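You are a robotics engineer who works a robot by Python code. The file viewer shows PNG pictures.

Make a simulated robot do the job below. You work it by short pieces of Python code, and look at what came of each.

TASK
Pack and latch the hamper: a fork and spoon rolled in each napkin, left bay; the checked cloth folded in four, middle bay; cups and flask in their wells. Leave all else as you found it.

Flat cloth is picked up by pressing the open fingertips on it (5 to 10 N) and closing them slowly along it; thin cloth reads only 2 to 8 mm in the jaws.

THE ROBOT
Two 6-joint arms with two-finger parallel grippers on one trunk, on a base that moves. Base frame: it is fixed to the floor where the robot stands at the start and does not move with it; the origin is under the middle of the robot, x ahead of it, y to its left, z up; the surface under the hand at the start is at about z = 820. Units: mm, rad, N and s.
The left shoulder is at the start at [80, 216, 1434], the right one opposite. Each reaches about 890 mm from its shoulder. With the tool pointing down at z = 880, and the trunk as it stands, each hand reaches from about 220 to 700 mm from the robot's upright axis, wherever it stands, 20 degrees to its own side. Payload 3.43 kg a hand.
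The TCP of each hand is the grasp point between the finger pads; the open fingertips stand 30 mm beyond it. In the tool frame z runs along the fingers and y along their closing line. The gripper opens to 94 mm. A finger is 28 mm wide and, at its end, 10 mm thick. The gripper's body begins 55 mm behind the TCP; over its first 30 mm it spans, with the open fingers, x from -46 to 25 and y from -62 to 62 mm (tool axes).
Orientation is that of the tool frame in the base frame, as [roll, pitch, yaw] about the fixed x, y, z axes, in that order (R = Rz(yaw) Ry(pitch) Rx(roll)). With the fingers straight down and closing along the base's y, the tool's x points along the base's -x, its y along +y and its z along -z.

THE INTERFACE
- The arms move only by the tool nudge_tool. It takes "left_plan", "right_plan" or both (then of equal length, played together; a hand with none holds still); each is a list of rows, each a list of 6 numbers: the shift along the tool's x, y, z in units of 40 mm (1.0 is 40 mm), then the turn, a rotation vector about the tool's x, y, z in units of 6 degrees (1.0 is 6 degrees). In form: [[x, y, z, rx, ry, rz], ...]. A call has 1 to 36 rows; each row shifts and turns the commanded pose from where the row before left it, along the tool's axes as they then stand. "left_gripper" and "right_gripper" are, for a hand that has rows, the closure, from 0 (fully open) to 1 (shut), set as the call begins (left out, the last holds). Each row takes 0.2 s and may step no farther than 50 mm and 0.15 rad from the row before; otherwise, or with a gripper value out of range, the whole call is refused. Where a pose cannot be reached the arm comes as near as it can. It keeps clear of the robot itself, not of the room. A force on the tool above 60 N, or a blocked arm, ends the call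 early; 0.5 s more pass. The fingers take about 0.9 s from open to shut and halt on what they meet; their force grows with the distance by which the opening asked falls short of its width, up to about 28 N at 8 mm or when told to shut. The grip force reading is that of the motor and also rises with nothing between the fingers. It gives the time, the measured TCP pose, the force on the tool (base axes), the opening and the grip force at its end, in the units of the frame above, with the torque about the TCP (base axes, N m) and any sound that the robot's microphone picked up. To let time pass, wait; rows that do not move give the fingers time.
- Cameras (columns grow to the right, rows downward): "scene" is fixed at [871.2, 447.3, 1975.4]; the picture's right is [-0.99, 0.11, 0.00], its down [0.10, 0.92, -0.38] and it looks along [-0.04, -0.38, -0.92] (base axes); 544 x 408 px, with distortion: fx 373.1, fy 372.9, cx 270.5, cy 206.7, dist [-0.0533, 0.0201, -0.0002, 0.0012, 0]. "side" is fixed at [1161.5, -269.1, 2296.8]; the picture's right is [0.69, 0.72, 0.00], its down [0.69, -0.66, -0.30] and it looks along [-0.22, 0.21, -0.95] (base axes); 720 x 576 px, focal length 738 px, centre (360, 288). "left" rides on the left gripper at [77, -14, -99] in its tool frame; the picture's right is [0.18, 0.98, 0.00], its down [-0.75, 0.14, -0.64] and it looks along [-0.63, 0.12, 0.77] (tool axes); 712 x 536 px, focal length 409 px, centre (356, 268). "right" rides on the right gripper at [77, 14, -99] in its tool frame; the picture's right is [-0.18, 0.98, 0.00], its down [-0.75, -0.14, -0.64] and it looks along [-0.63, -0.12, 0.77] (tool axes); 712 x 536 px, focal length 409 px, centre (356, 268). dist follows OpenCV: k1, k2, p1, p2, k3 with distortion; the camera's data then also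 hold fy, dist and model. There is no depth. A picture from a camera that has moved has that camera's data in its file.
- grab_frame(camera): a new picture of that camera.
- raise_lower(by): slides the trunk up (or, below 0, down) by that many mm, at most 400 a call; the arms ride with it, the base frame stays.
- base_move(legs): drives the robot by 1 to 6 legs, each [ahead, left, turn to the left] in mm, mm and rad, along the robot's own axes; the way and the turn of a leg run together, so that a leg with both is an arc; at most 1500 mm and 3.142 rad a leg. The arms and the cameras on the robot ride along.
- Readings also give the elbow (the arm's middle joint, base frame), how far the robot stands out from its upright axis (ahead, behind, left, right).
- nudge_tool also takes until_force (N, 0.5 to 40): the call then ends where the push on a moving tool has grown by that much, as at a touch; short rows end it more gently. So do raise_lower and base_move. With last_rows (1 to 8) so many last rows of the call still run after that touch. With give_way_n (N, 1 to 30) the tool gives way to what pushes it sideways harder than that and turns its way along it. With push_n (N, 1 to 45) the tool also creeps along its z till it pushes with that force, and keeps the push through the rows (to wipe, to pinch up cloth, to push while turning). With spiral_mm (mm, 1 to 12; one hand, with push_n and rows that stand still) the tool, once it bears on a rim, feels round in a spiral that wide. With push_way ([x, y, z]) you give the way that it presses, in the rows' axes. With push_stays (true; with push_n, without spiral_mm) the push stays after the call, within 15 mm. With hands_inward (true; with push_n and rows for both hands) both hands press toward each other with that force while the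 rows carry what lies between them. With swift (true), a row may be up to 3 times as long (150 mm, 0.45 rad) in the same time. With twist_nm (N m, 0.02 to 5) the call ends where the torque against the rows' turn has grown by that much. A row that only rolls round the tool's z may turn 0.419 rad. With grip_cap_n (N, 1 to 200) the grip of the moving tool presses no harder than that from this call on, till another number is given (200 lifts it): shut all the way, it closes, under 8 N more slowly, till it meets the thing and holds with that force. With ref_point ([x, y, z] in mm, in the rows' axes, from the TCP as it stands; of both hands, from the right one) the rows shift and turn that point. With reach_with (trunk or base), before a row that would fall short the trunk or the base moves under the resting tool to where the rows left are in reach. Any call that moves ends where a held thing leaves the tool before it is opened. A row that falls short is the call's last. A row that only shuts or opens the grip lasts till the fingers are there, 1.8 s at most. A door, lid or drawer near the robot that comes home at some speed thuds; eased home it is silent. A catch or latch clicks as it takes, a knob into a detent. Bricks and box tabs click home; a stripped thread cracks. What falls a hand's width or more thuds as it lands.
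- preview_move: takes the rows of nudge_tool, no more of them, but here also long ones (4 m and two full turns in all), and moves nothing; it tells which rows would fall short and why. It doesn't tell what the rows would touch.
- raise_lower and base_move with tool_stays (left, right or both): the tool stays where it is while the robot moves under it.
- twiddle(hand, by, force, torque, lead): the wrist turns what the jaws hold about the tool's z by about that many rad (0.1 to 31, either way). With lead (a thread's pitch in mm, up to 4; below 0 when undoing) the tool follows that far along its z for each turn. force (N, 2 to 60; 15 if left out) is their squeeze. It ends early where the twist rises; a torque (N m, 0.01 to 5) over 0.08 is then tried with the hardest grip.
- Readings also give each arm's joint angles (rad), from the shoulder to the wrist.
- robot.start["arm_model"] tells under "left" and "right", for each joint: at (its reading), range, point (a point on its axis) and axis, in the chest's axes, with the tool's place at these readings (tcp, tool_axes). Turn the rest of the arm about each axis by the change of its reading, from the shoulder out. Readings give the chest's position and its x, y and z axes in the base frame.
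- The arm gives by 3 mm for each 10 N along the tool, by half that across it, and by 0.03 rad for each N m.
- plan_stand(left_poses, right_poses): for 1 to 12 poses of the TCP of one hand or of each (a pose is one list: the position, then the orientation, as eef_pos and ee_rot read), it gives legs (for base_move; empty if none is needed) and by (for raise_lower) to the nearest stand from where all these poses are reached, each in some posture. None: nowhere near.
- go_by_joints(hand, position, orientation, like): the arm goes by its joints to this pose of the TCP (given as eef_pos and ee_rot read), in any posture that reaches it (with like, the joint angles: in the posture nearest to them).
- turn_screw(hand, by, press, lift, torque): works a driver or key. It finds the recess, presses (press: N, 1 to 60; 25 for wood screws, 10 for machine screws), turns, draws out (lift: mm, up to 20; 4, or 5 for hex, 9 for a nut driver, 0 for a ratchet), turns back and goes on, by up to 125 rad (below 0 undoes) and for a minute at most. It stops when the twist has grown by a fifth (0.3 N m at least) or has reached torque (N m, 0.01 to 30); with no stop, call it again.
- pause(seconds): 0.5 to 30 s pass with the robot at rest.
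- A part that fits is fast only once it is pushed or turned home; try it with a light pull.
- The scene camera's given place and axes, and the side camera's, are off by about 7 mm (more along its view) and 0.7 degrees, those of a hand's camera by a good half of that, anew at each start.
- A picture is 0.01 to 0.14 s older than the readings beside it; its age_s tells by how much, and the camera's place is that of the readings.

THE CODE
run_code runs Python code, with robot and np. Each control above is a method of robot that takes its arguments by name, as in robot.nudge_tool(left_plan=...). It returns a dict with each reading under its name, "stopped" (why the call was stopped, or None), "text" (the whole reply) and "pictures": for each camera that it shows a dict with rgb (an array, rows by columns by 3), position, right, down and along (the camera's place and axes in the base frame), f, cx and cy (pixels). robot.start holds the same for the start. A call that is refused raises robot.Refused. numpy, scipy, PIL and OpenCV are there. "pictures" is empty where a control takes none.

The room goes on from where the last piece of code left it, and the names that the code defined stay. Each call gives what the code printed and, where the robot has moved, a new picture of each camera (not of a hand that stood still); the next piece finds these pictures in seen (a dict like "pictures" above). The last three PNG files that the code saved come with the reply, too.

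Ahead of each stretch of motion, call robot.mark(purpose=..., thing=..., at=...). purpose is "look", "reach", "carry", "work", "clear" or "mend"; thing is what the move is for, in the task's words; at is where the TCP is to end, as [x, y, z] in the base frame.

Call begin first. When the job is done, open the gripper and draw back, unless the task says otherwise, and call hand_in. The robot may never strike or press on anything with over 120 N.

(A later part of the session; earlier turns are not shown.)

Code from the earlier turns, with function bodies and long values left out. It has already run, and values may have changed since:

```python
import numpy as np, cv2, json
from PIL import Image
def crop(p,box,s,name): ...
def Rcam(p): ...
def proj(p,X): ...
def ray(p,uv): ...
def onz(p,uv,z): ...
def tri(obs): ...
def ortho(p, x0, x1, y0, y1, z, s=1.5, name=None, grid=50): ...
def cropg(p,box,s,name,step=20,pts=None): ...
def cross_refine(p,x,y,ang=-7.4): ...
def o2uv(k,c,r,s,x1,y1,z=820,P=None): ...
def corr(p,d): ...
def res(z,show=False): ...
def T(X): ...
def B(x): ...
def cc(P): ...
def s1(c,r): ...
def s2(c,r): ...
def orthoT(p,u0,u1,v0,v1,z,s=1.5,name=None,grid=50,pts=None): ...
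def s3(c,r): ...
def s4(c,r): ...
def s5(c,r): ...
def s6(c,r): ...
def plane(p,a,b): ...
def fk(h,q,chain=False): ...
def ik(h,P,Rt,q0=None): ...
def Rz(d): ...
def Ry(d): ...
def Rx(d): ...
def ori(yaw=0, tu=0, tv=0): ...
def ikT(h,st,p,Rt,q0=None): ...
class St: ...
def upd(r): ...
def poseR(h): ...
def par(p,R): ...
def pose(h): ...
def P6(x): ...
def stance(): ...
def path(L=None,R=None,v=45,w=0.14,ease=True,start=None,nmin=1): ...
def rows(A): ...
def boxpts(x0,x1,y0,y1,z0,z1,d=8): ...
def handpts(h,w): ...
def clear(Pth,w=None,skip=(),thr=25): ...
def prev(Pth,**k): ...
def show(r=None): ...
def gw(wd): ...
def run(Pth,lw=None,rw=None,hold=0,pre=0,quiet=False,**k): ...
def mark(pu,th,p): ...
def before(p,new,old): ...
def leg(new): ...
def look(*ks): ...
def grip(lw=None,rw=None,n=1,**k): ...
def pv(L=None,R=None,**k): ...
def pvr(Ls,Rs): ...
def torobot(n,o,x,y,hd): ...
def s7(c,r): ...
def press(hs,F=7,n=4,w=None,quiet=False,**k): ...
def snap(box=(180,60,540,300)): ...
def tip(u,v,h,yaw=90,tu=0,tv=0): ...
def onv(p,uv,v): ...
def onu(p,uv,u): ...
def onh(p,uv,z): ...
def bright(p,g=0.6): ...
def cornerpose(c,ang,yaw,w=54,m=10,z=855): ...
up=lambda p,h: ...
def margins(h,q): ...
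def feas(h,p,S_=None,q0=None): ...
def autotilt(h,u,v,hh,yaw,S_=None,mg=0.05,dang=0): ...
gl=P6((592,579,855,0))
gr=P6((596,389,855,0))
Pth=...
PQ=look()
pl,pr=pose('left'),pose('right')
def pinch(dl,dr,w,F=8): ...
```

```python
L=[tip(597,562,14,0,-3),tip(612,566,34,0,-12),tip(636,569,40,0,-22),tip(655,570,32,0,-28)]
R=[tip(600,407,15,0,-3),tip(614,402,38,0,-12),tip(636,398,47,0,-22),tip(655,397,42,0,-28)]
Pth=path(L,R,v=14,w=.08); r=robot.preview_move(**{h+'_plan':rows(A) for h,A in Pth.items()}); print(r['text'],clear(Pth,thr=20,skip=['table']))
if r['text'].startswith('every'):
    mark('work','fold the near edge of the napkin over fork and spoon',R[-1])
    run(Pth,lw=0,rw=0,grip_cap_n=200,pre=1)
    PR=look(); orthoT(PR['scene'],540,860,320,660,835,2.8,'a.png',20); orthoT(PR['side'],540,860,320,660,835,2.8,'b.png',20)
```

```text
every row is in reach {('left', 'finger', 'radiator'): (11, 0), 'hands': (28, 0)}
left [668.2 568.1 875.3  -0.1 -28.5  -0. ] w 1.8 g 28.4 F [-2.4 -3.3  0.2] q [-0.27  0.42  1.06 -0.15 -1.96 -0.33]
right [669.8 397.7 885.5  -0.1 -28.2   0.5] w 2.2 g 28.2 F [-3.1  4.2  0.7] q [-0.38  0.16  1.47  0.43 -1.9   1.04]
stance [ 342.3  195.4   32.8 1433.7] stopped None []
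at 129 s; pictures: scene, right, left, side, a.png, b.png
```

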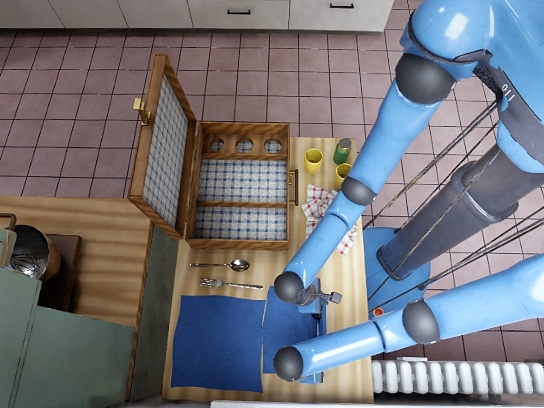

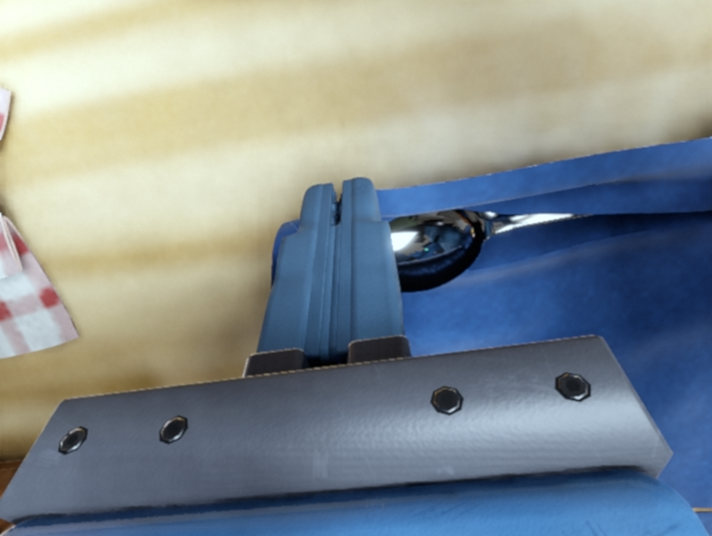

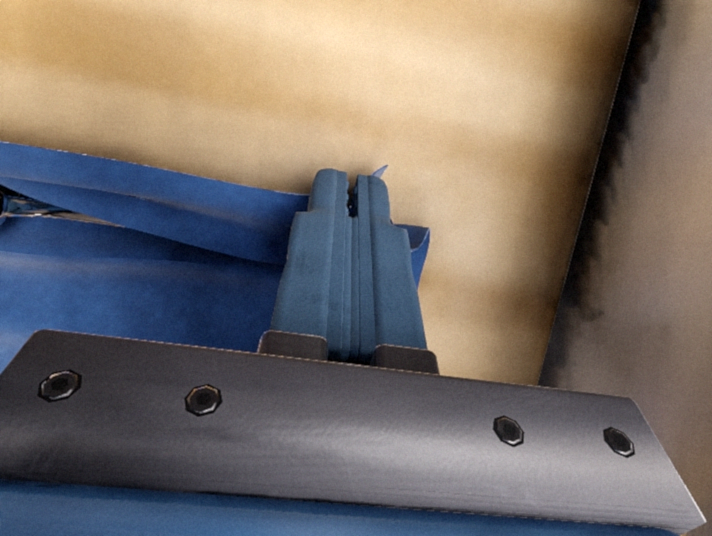

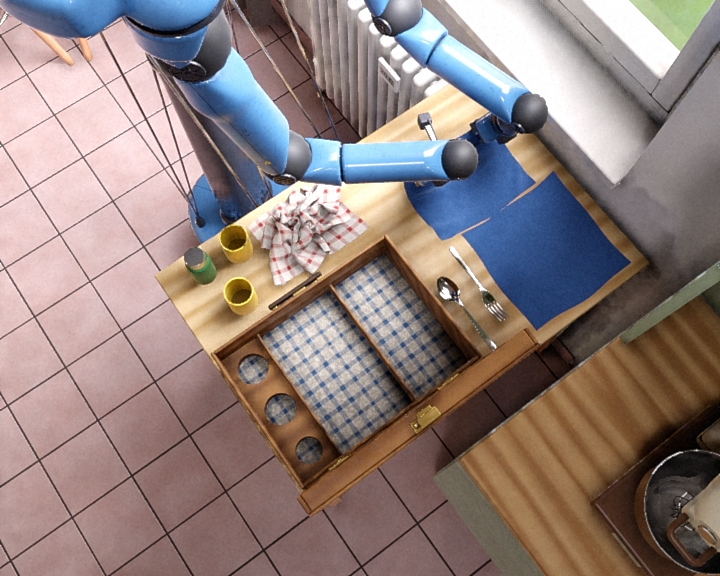

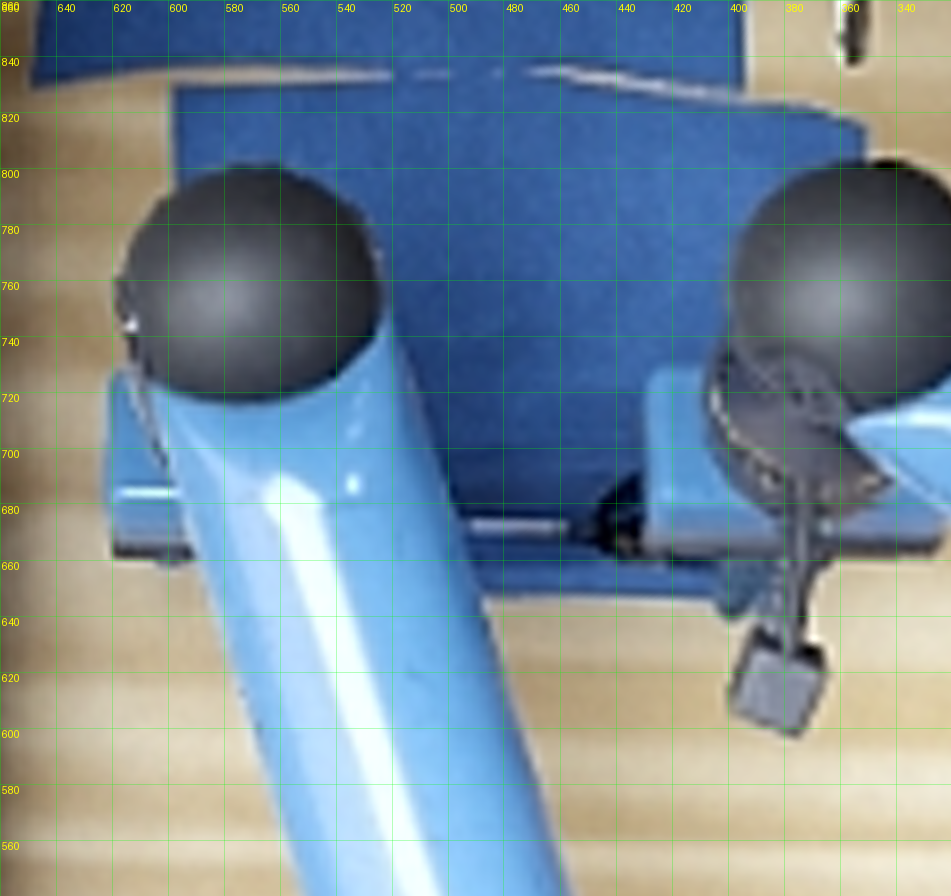

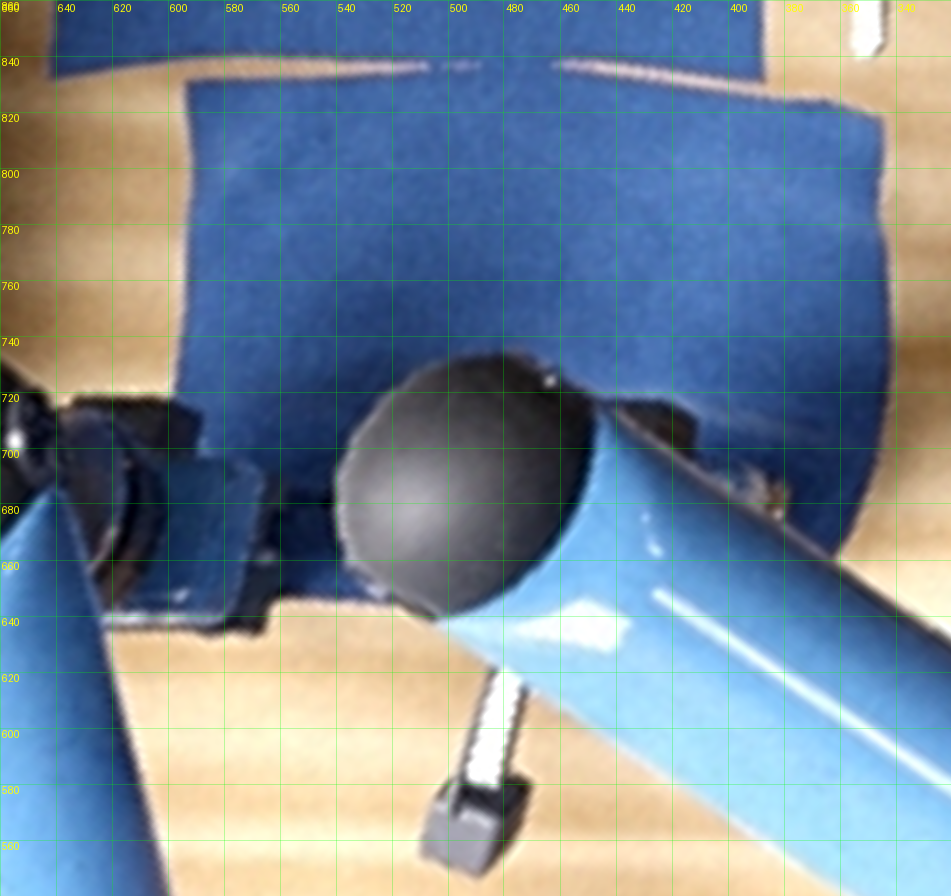

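```python
L=[tip(668,568,27,0,-29),tip(678,567,17,0,-30)]
R=[tip(668,398,41,0,-29),tip(680,399,35,0,-30)]
Pth=path(L,R,v=8,w=.08); print(robot.preview_move(**{h+'_plan':rows(A) for h,A in Pth.items()})['text'])
run(Pth,quiet=True)
i1=snap((0,100,712,340))
grip(lw=26,rw=26)
i2=snap((0,100,712,340))
Image.fromarray(bright(np.hstack([i1,i2]))).save('a.png')
```

```text
every row is in reach
left [693.2 567.5 863.7   0.1 -29.8  -0.1] w 25.9 g 0.1 F [-1.4 -0.5  0.2] q [-0.29  0.55  0.81 -0.15 -1.86 -0.29]
right [694.5 398.8 881.8  -0.2 -29.9  -0.3] w 25.9 g 0.0 F [-2.2  1.5  0.6] q [-0.33  0.23  1.37  0.43 -1.91  0.98]
stance [ 342.3  195.5   32.8 1433.7] stopped None []
at 131 s; pictures: scene, right, left, side, a.png
```

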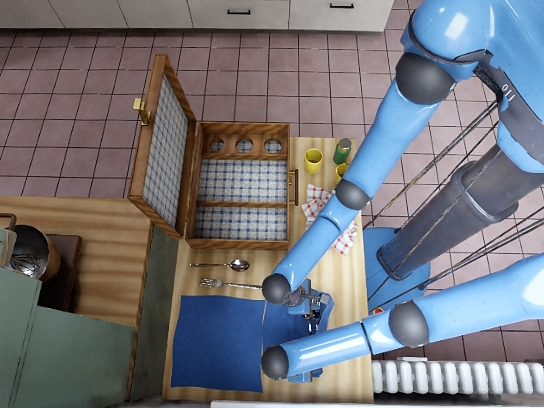

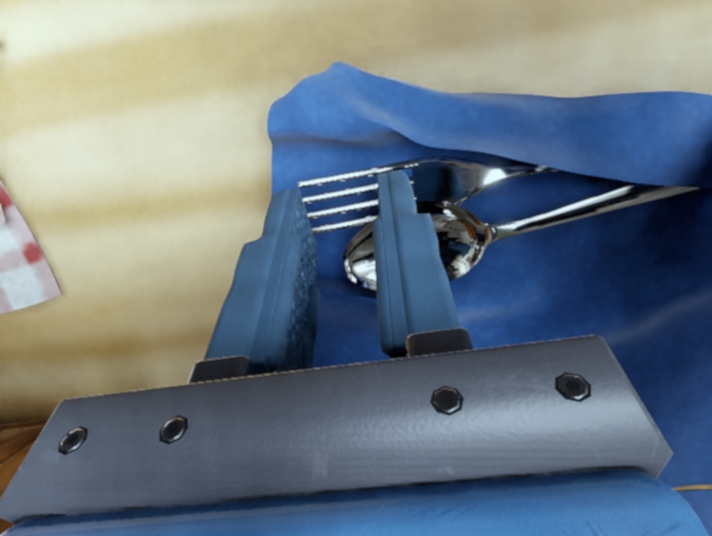

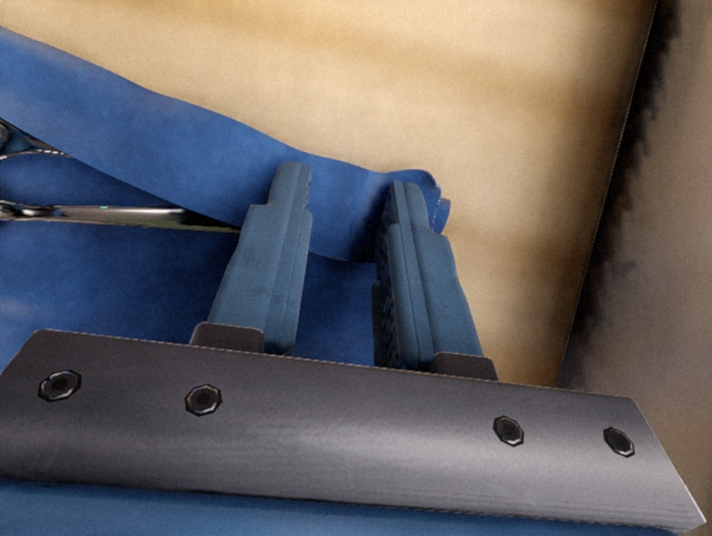

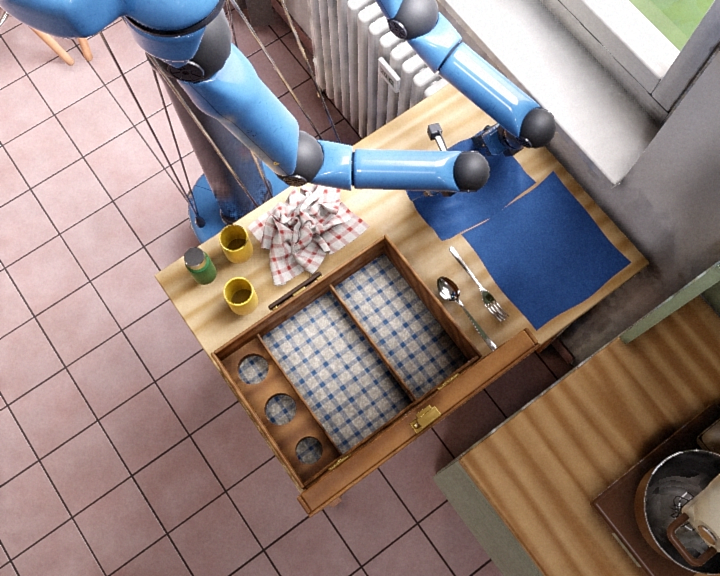

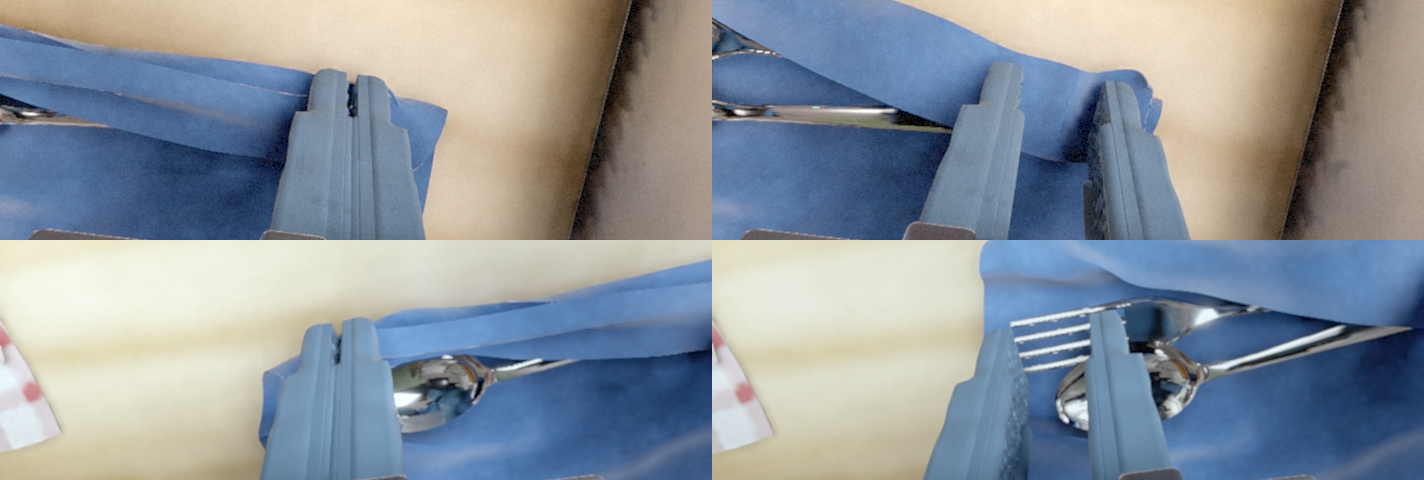

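```python
PR=look(); orthoT(PR['right'],590,760,320,540,828,4.5,'a.png',10); orthoT(PR['left'],590,760,430,650,828,4.5,'b.png',10); orthoT(PR['scene'],560,860,320,660,828,2.8,'c.png',20)
```

```text
at 131 s; pictures: a.png, b.png, c.png
```

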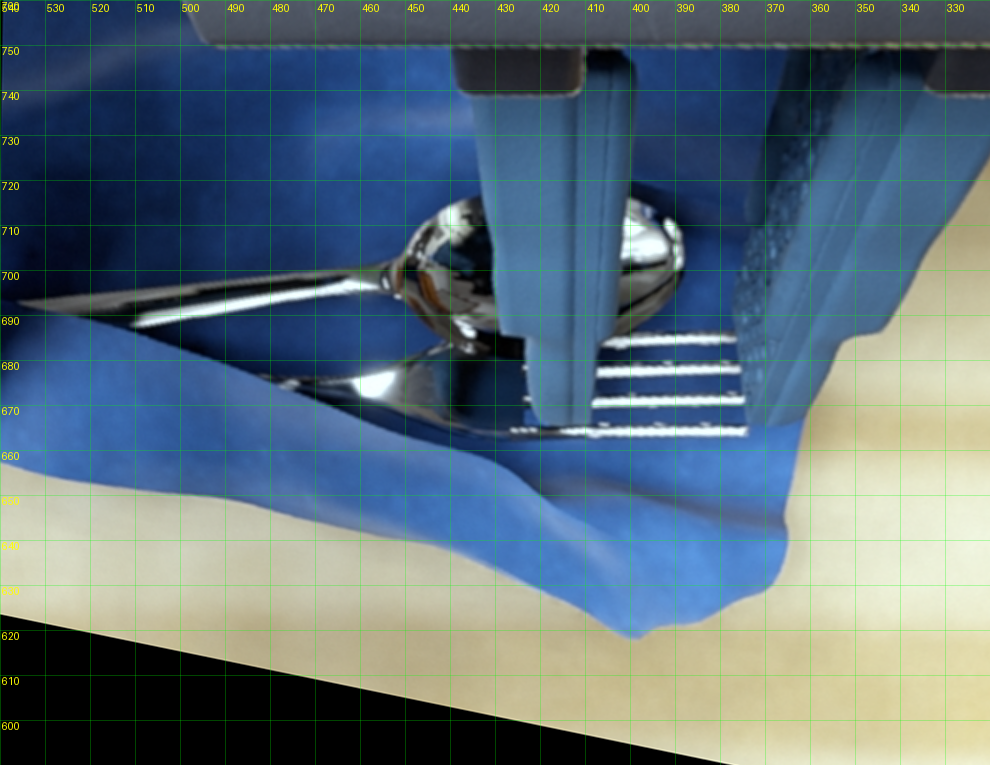

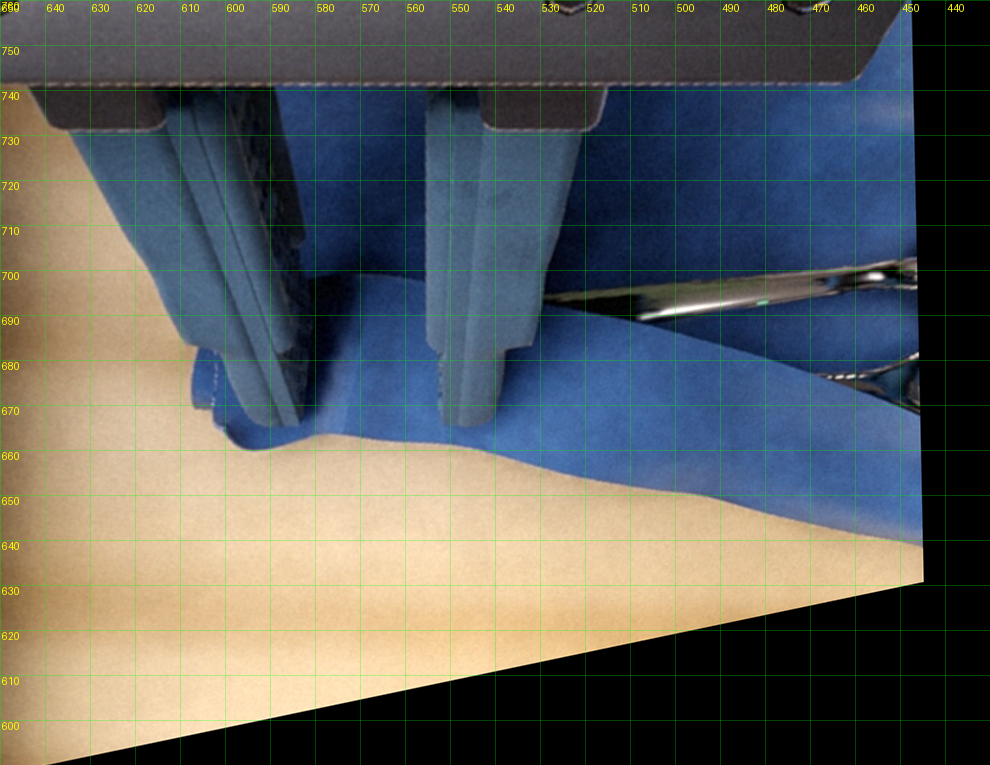

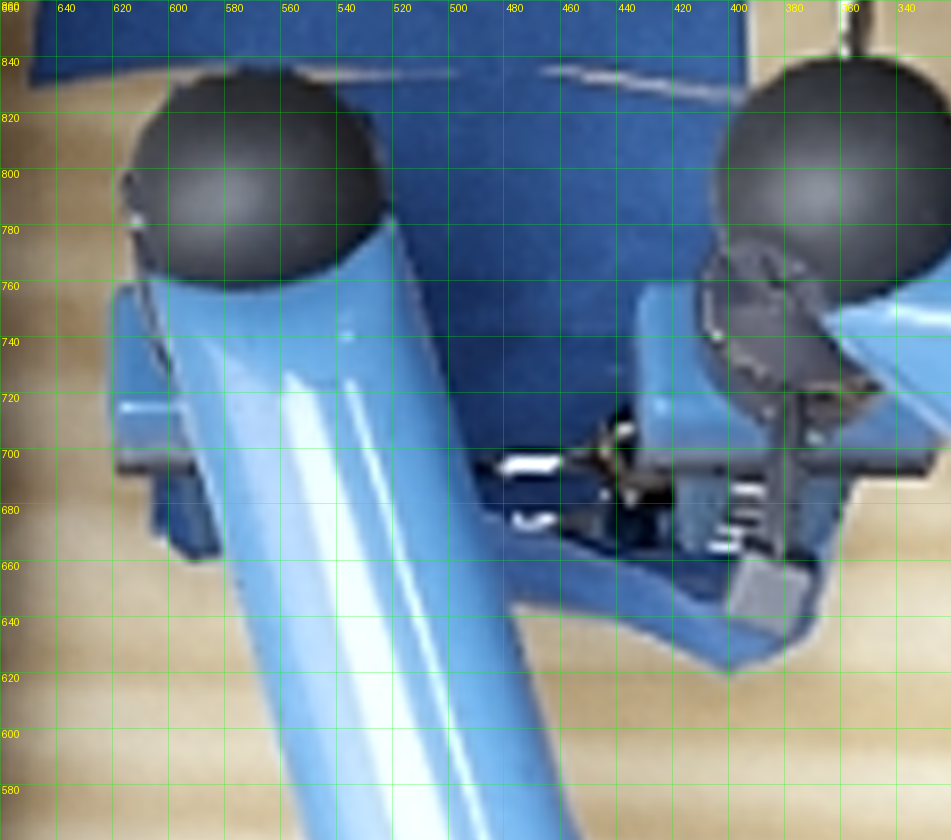

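```python
mark('mend','draw fork and spoon together again',(679,467,857))
L=[tip(692,567,42,0,-27),tip(760,570,50,0,-12),tip(815,572,42,0,0),tip(822,572,35,0,0)]
R=[tip(689,399,55,4,-26),tip(688,420,58,40,-12),tip(681,458,45,82,-1),tip(679,466,32,90,0)]
Pth=path(L,R); prev(Pth,thr=15,skip=['table'])
run(Pth,quiet=True)
PS=look(); show()
orthoT(PS['right'],590,760,370,590,830,4.5,'a.png',10); orthoT(PS['side'],560,860,320,660,828,2.8,'b.png',20); orthoT(PS['scene'],560,860,320,660,828,2.8,'c.png',20)
```

```text
rows 14 | left hand would fall short: row 13 (row 13: the arm would meet the other arm; short by 6.0 mm and 0.0 rad; another posture of the arm reaches the last pose; with reach_with the robot looks for a place from which the rows are in reach)
right hand would fall short: row 13 (row 13: the arm would meet the other arm; short by 11.0 mm and 0.122 rad; no clear posture reaches the last pose from here; it does with the base 100.0 mm ahead and 0.0 to the left; it does with the tool turned by [0.209, 0.157, 0.0] rad about the base axes; with reach_with the robot looks for a place from which the rows are in reach)
clear {'hands': (33, 14)}
left [814.7 572.2 892.1  -0.1  -0.3  -0. ] w 25.9 g 0.1 F [-3.  -0.5  0.3] q [-0.29  0.58  0.94 -0.   -1.52 -0.28]
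right [683.3 453.6 897.9  78.2  -1.6   0. ] w 25.9 g 0.0 F [-0.7 -1.3  1.6] q [-0.61  0.2   1.54  0.03 -1.75 -0.18]
stance [ 342.4  195.4   32.8 1433.7] stopped None ['left hand out of reach, approached as far as the arm can: row 13 (row 13: the arm would meet the other arm; short by 6.0 mm and 0.0 rad)', 'right hand out of reach, approached as far as the arm can: row 13 (row 13: the arm would meet the other arm; short by 11.0 mm and 0.122 rad)']
at 134 s; pictures: scene, right, left, side, a.png, b.png, c.png
```

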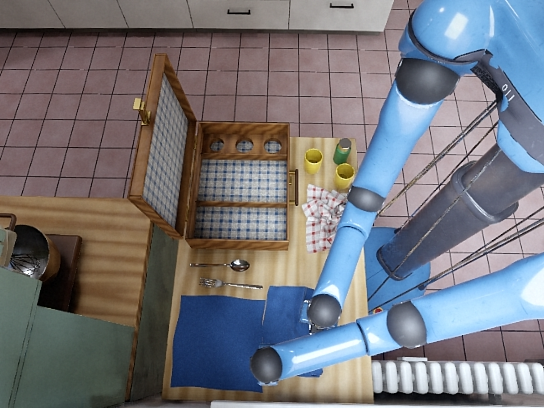

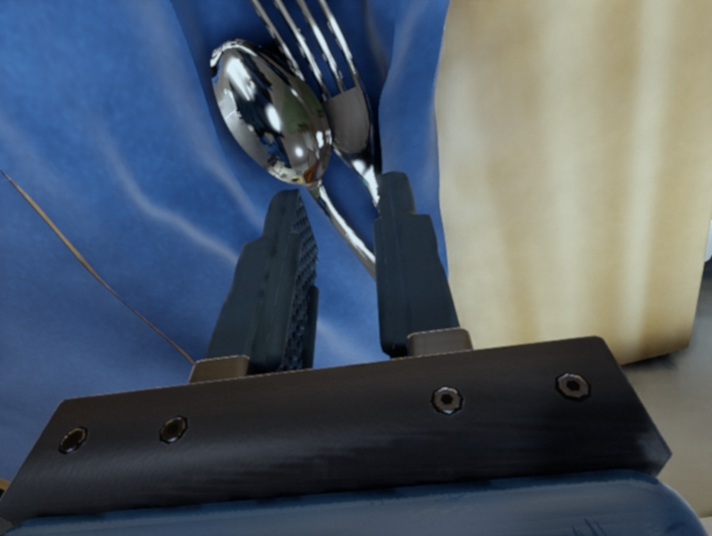

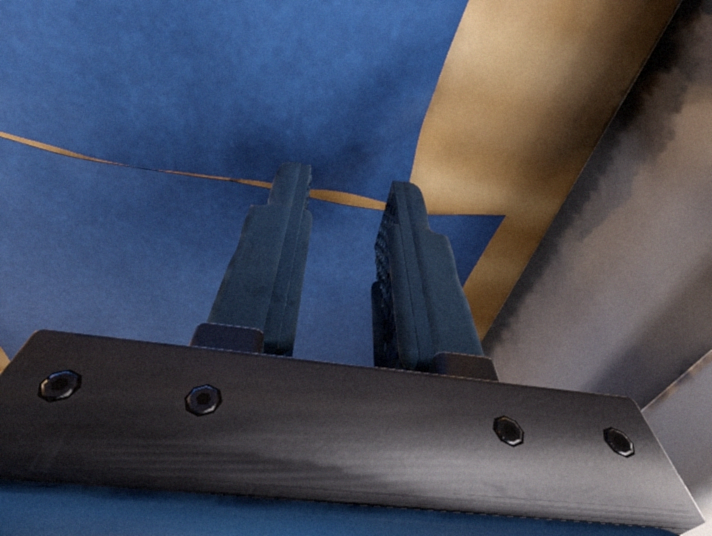

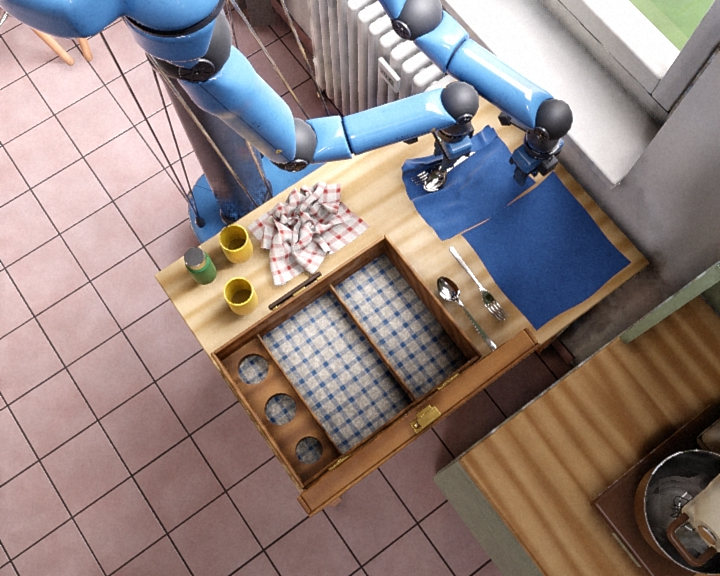

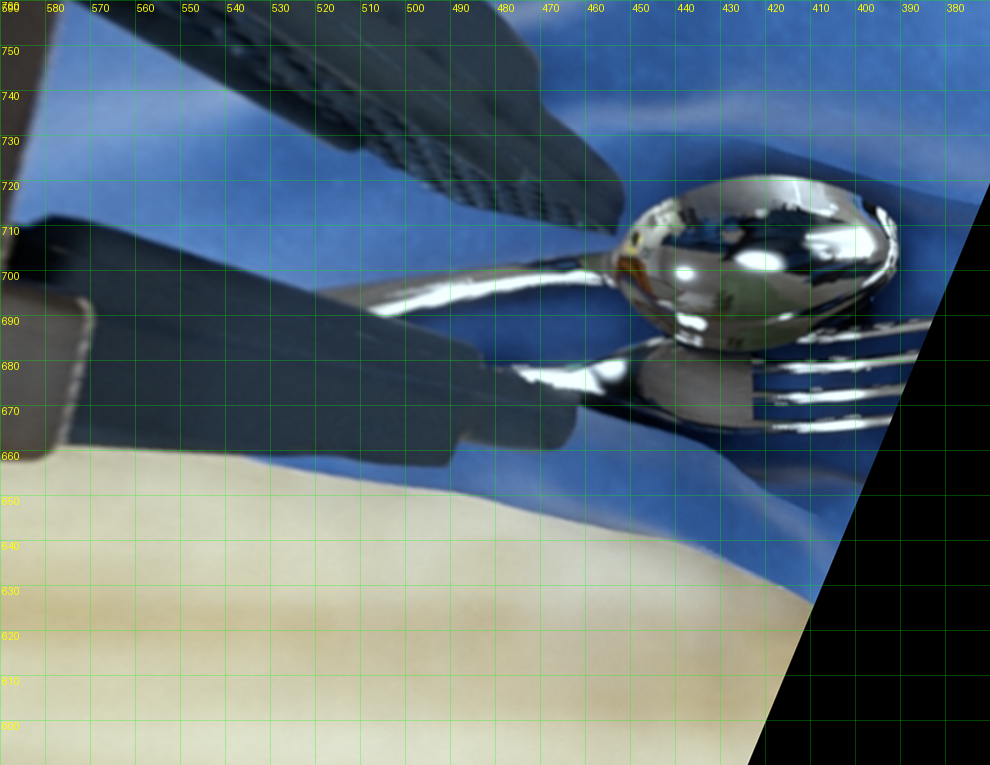

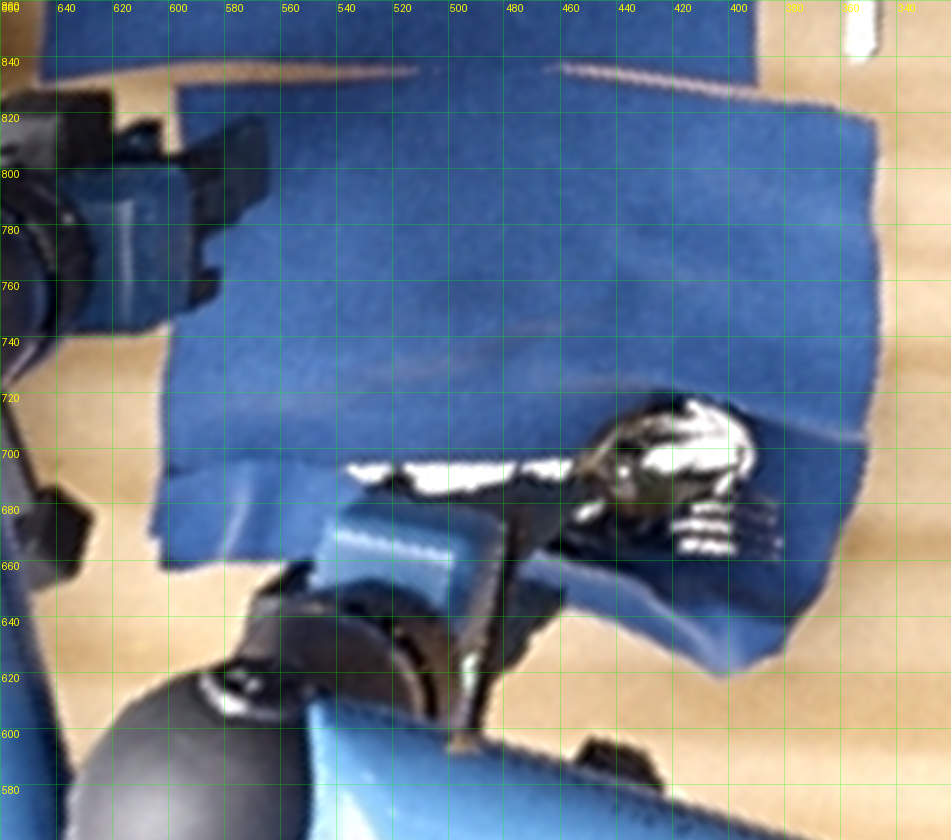

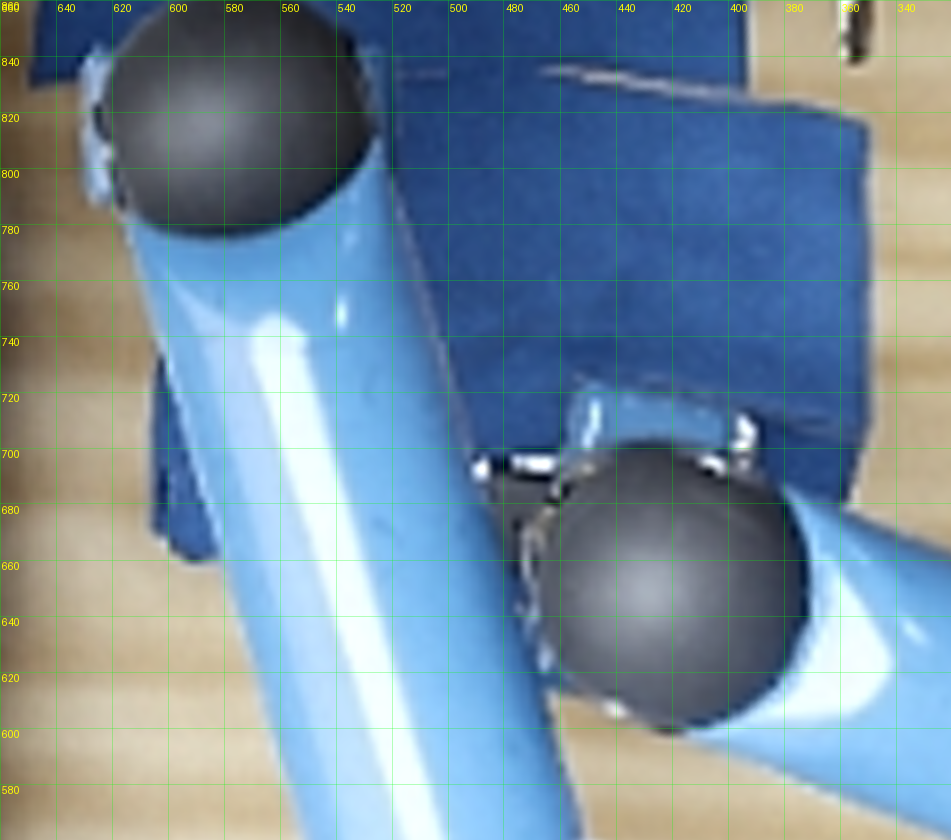

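```python
def go(Pth,chk=True,**k):
    r=robot.preview_move(**{h+'_plan':rows(A) for h,A in Pth.items()})
    if not r['text'].startswith('every'): print('NOT RUN:',r['text'][:700]); return None
    return run(Pth,**k)
R=[tip(692,464,30,95,1.5,14),tip(694,468,8,96,1.7,16)]
mark('mend','draw fork and spoon together again',R[-1])
r=go(path(R=R,v=15),rw=56)
if r:
    i1=look('right')['right']['rgb']
    grip(rw=0,grip_cap_n=9,n=2)
    i2=look('right')['right']['rgb']
    Image.fromarray(bright(np.hstack([i1[:380,100:600],i2[:380,100:600]]))).resize((1400,532),Image.BICUBIC).save('a.png')
```

```text
left [814.7 572.4 892.   -0.1  -0.3  -0. ] w 25.9 g 0.0 F [-3.  -0.5  0.3] q [-0.29  0.58  0.94 -0.   -1.52 -0.28]
right [693.1 459.4 858.2  95.8   1.7  16. ] w 56.2 g 0.1 F [-1.2  0.4  1.2] q [-0.56  0.07  1.56  0.09 -1.36 -0.55]
stance [ 342.4  195.6   32.8 1433.7] stopped None []
left [814.6 572.3 892.1  -0.1  -0.3  -0. ] w 25.9 g 0.1 F [-2.9 -0.5  0.3] q [-0.29  0.58  0.94 -0.   -1.52 -0.28]
right [693.  460.  859.1  95.7   1.5  15.8] w 10.8 g 12.8 F [-1.2  0.2  0.8] q [-0.56  0.07  1.56  0.09 -1.37 -0.55]
stance [ 342.3  195.4   32.9 1433.7] stopped None []
at 140 s; pictures: scene, right, side, a.png
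```

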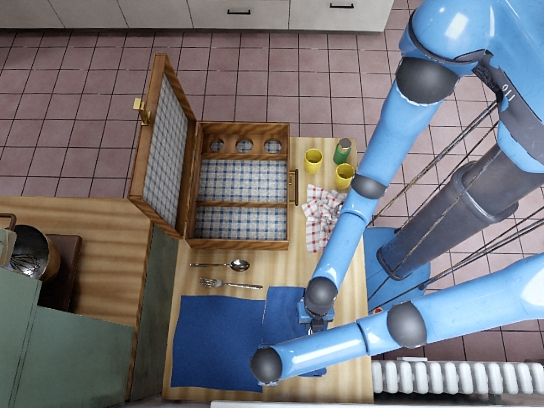

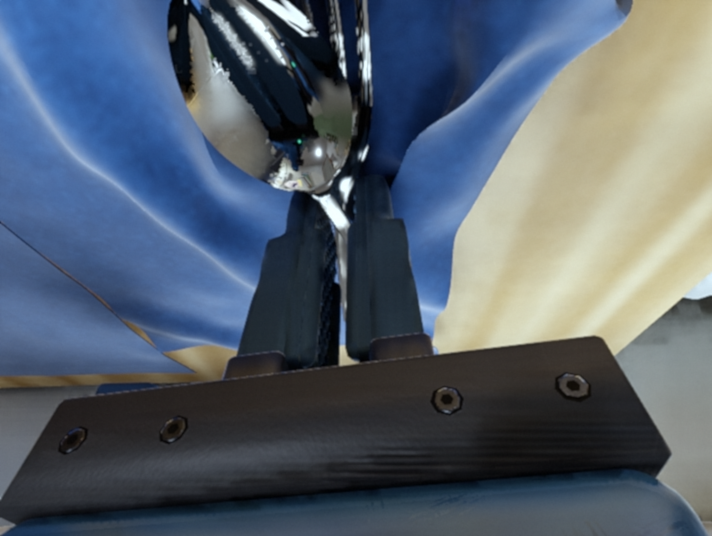

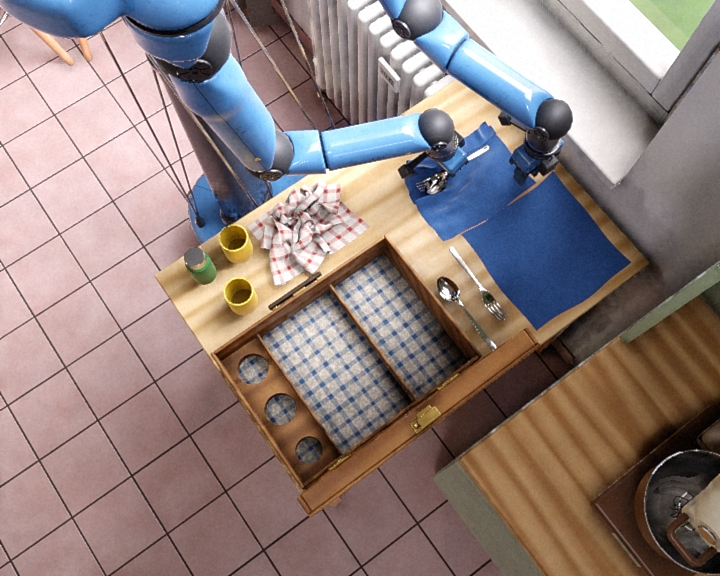

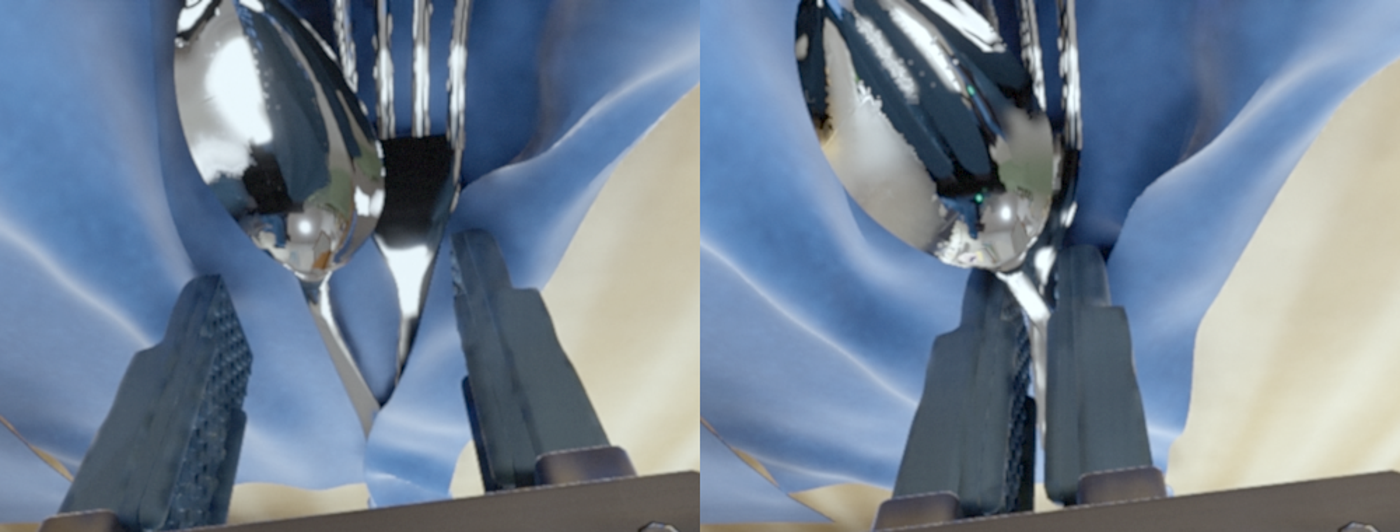

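```python
grip(rw=26,grip_cap_n=200)
R=[tip(694,462,36,95,1,14),tip(665,430,50,55,0,8),tip(628,400,45,5,0,0)]
mark('mend','fold the fallen corner of the flap over again',R[-1])
r=go(path(R=R))
PT=look()
orthoT(PT['right'],560,740,320,520,826,4.5,'a.png',10); orthoT(PT['side'],560,860,320,660,828,2.8,'b.png',20); orthoT(PT['scene'],560,860,320,660,828,2.8,'c.png',20)
```

```text
left [814.8 572.3 892.1   0.   -0.4   0. ] w 25.9 g 0.1 F [-3.  -0.5  0.3] q [-0.29  0.58  0.94 -0.   -1.52 -0.28]
right [693.3 459.9 858.7  95.8   1.5  15.8] w 25.6 g 0.2 F [-0.7  0.  -0.3] q [-0.56  0.07  1.56  0.09 -1.37 -0.55]
stance [ 342.6  195.5   32.8 1433.6] stopped None []
left [814.7 572.4 892.   -0.1  -0.3  -0. ] w 25.9 g 0.1 F [-3.1 -0.4  0.3] q [-0.29  0.58  0.94 -0.   -1.52 -0.28]
right [627.2 399.5 895.    5.    0.2   0.1] w 25.6 g 0.1 F [-1.  -0.3  0.5] q [-0.71  0.    1.78 -0.   -1.78  1.2 ]
stance [ 342.4  195.7   32.8 1433.7] stopped None []
at 144 s; pictures: scene, right, side, a.png, b.png, c.png
```

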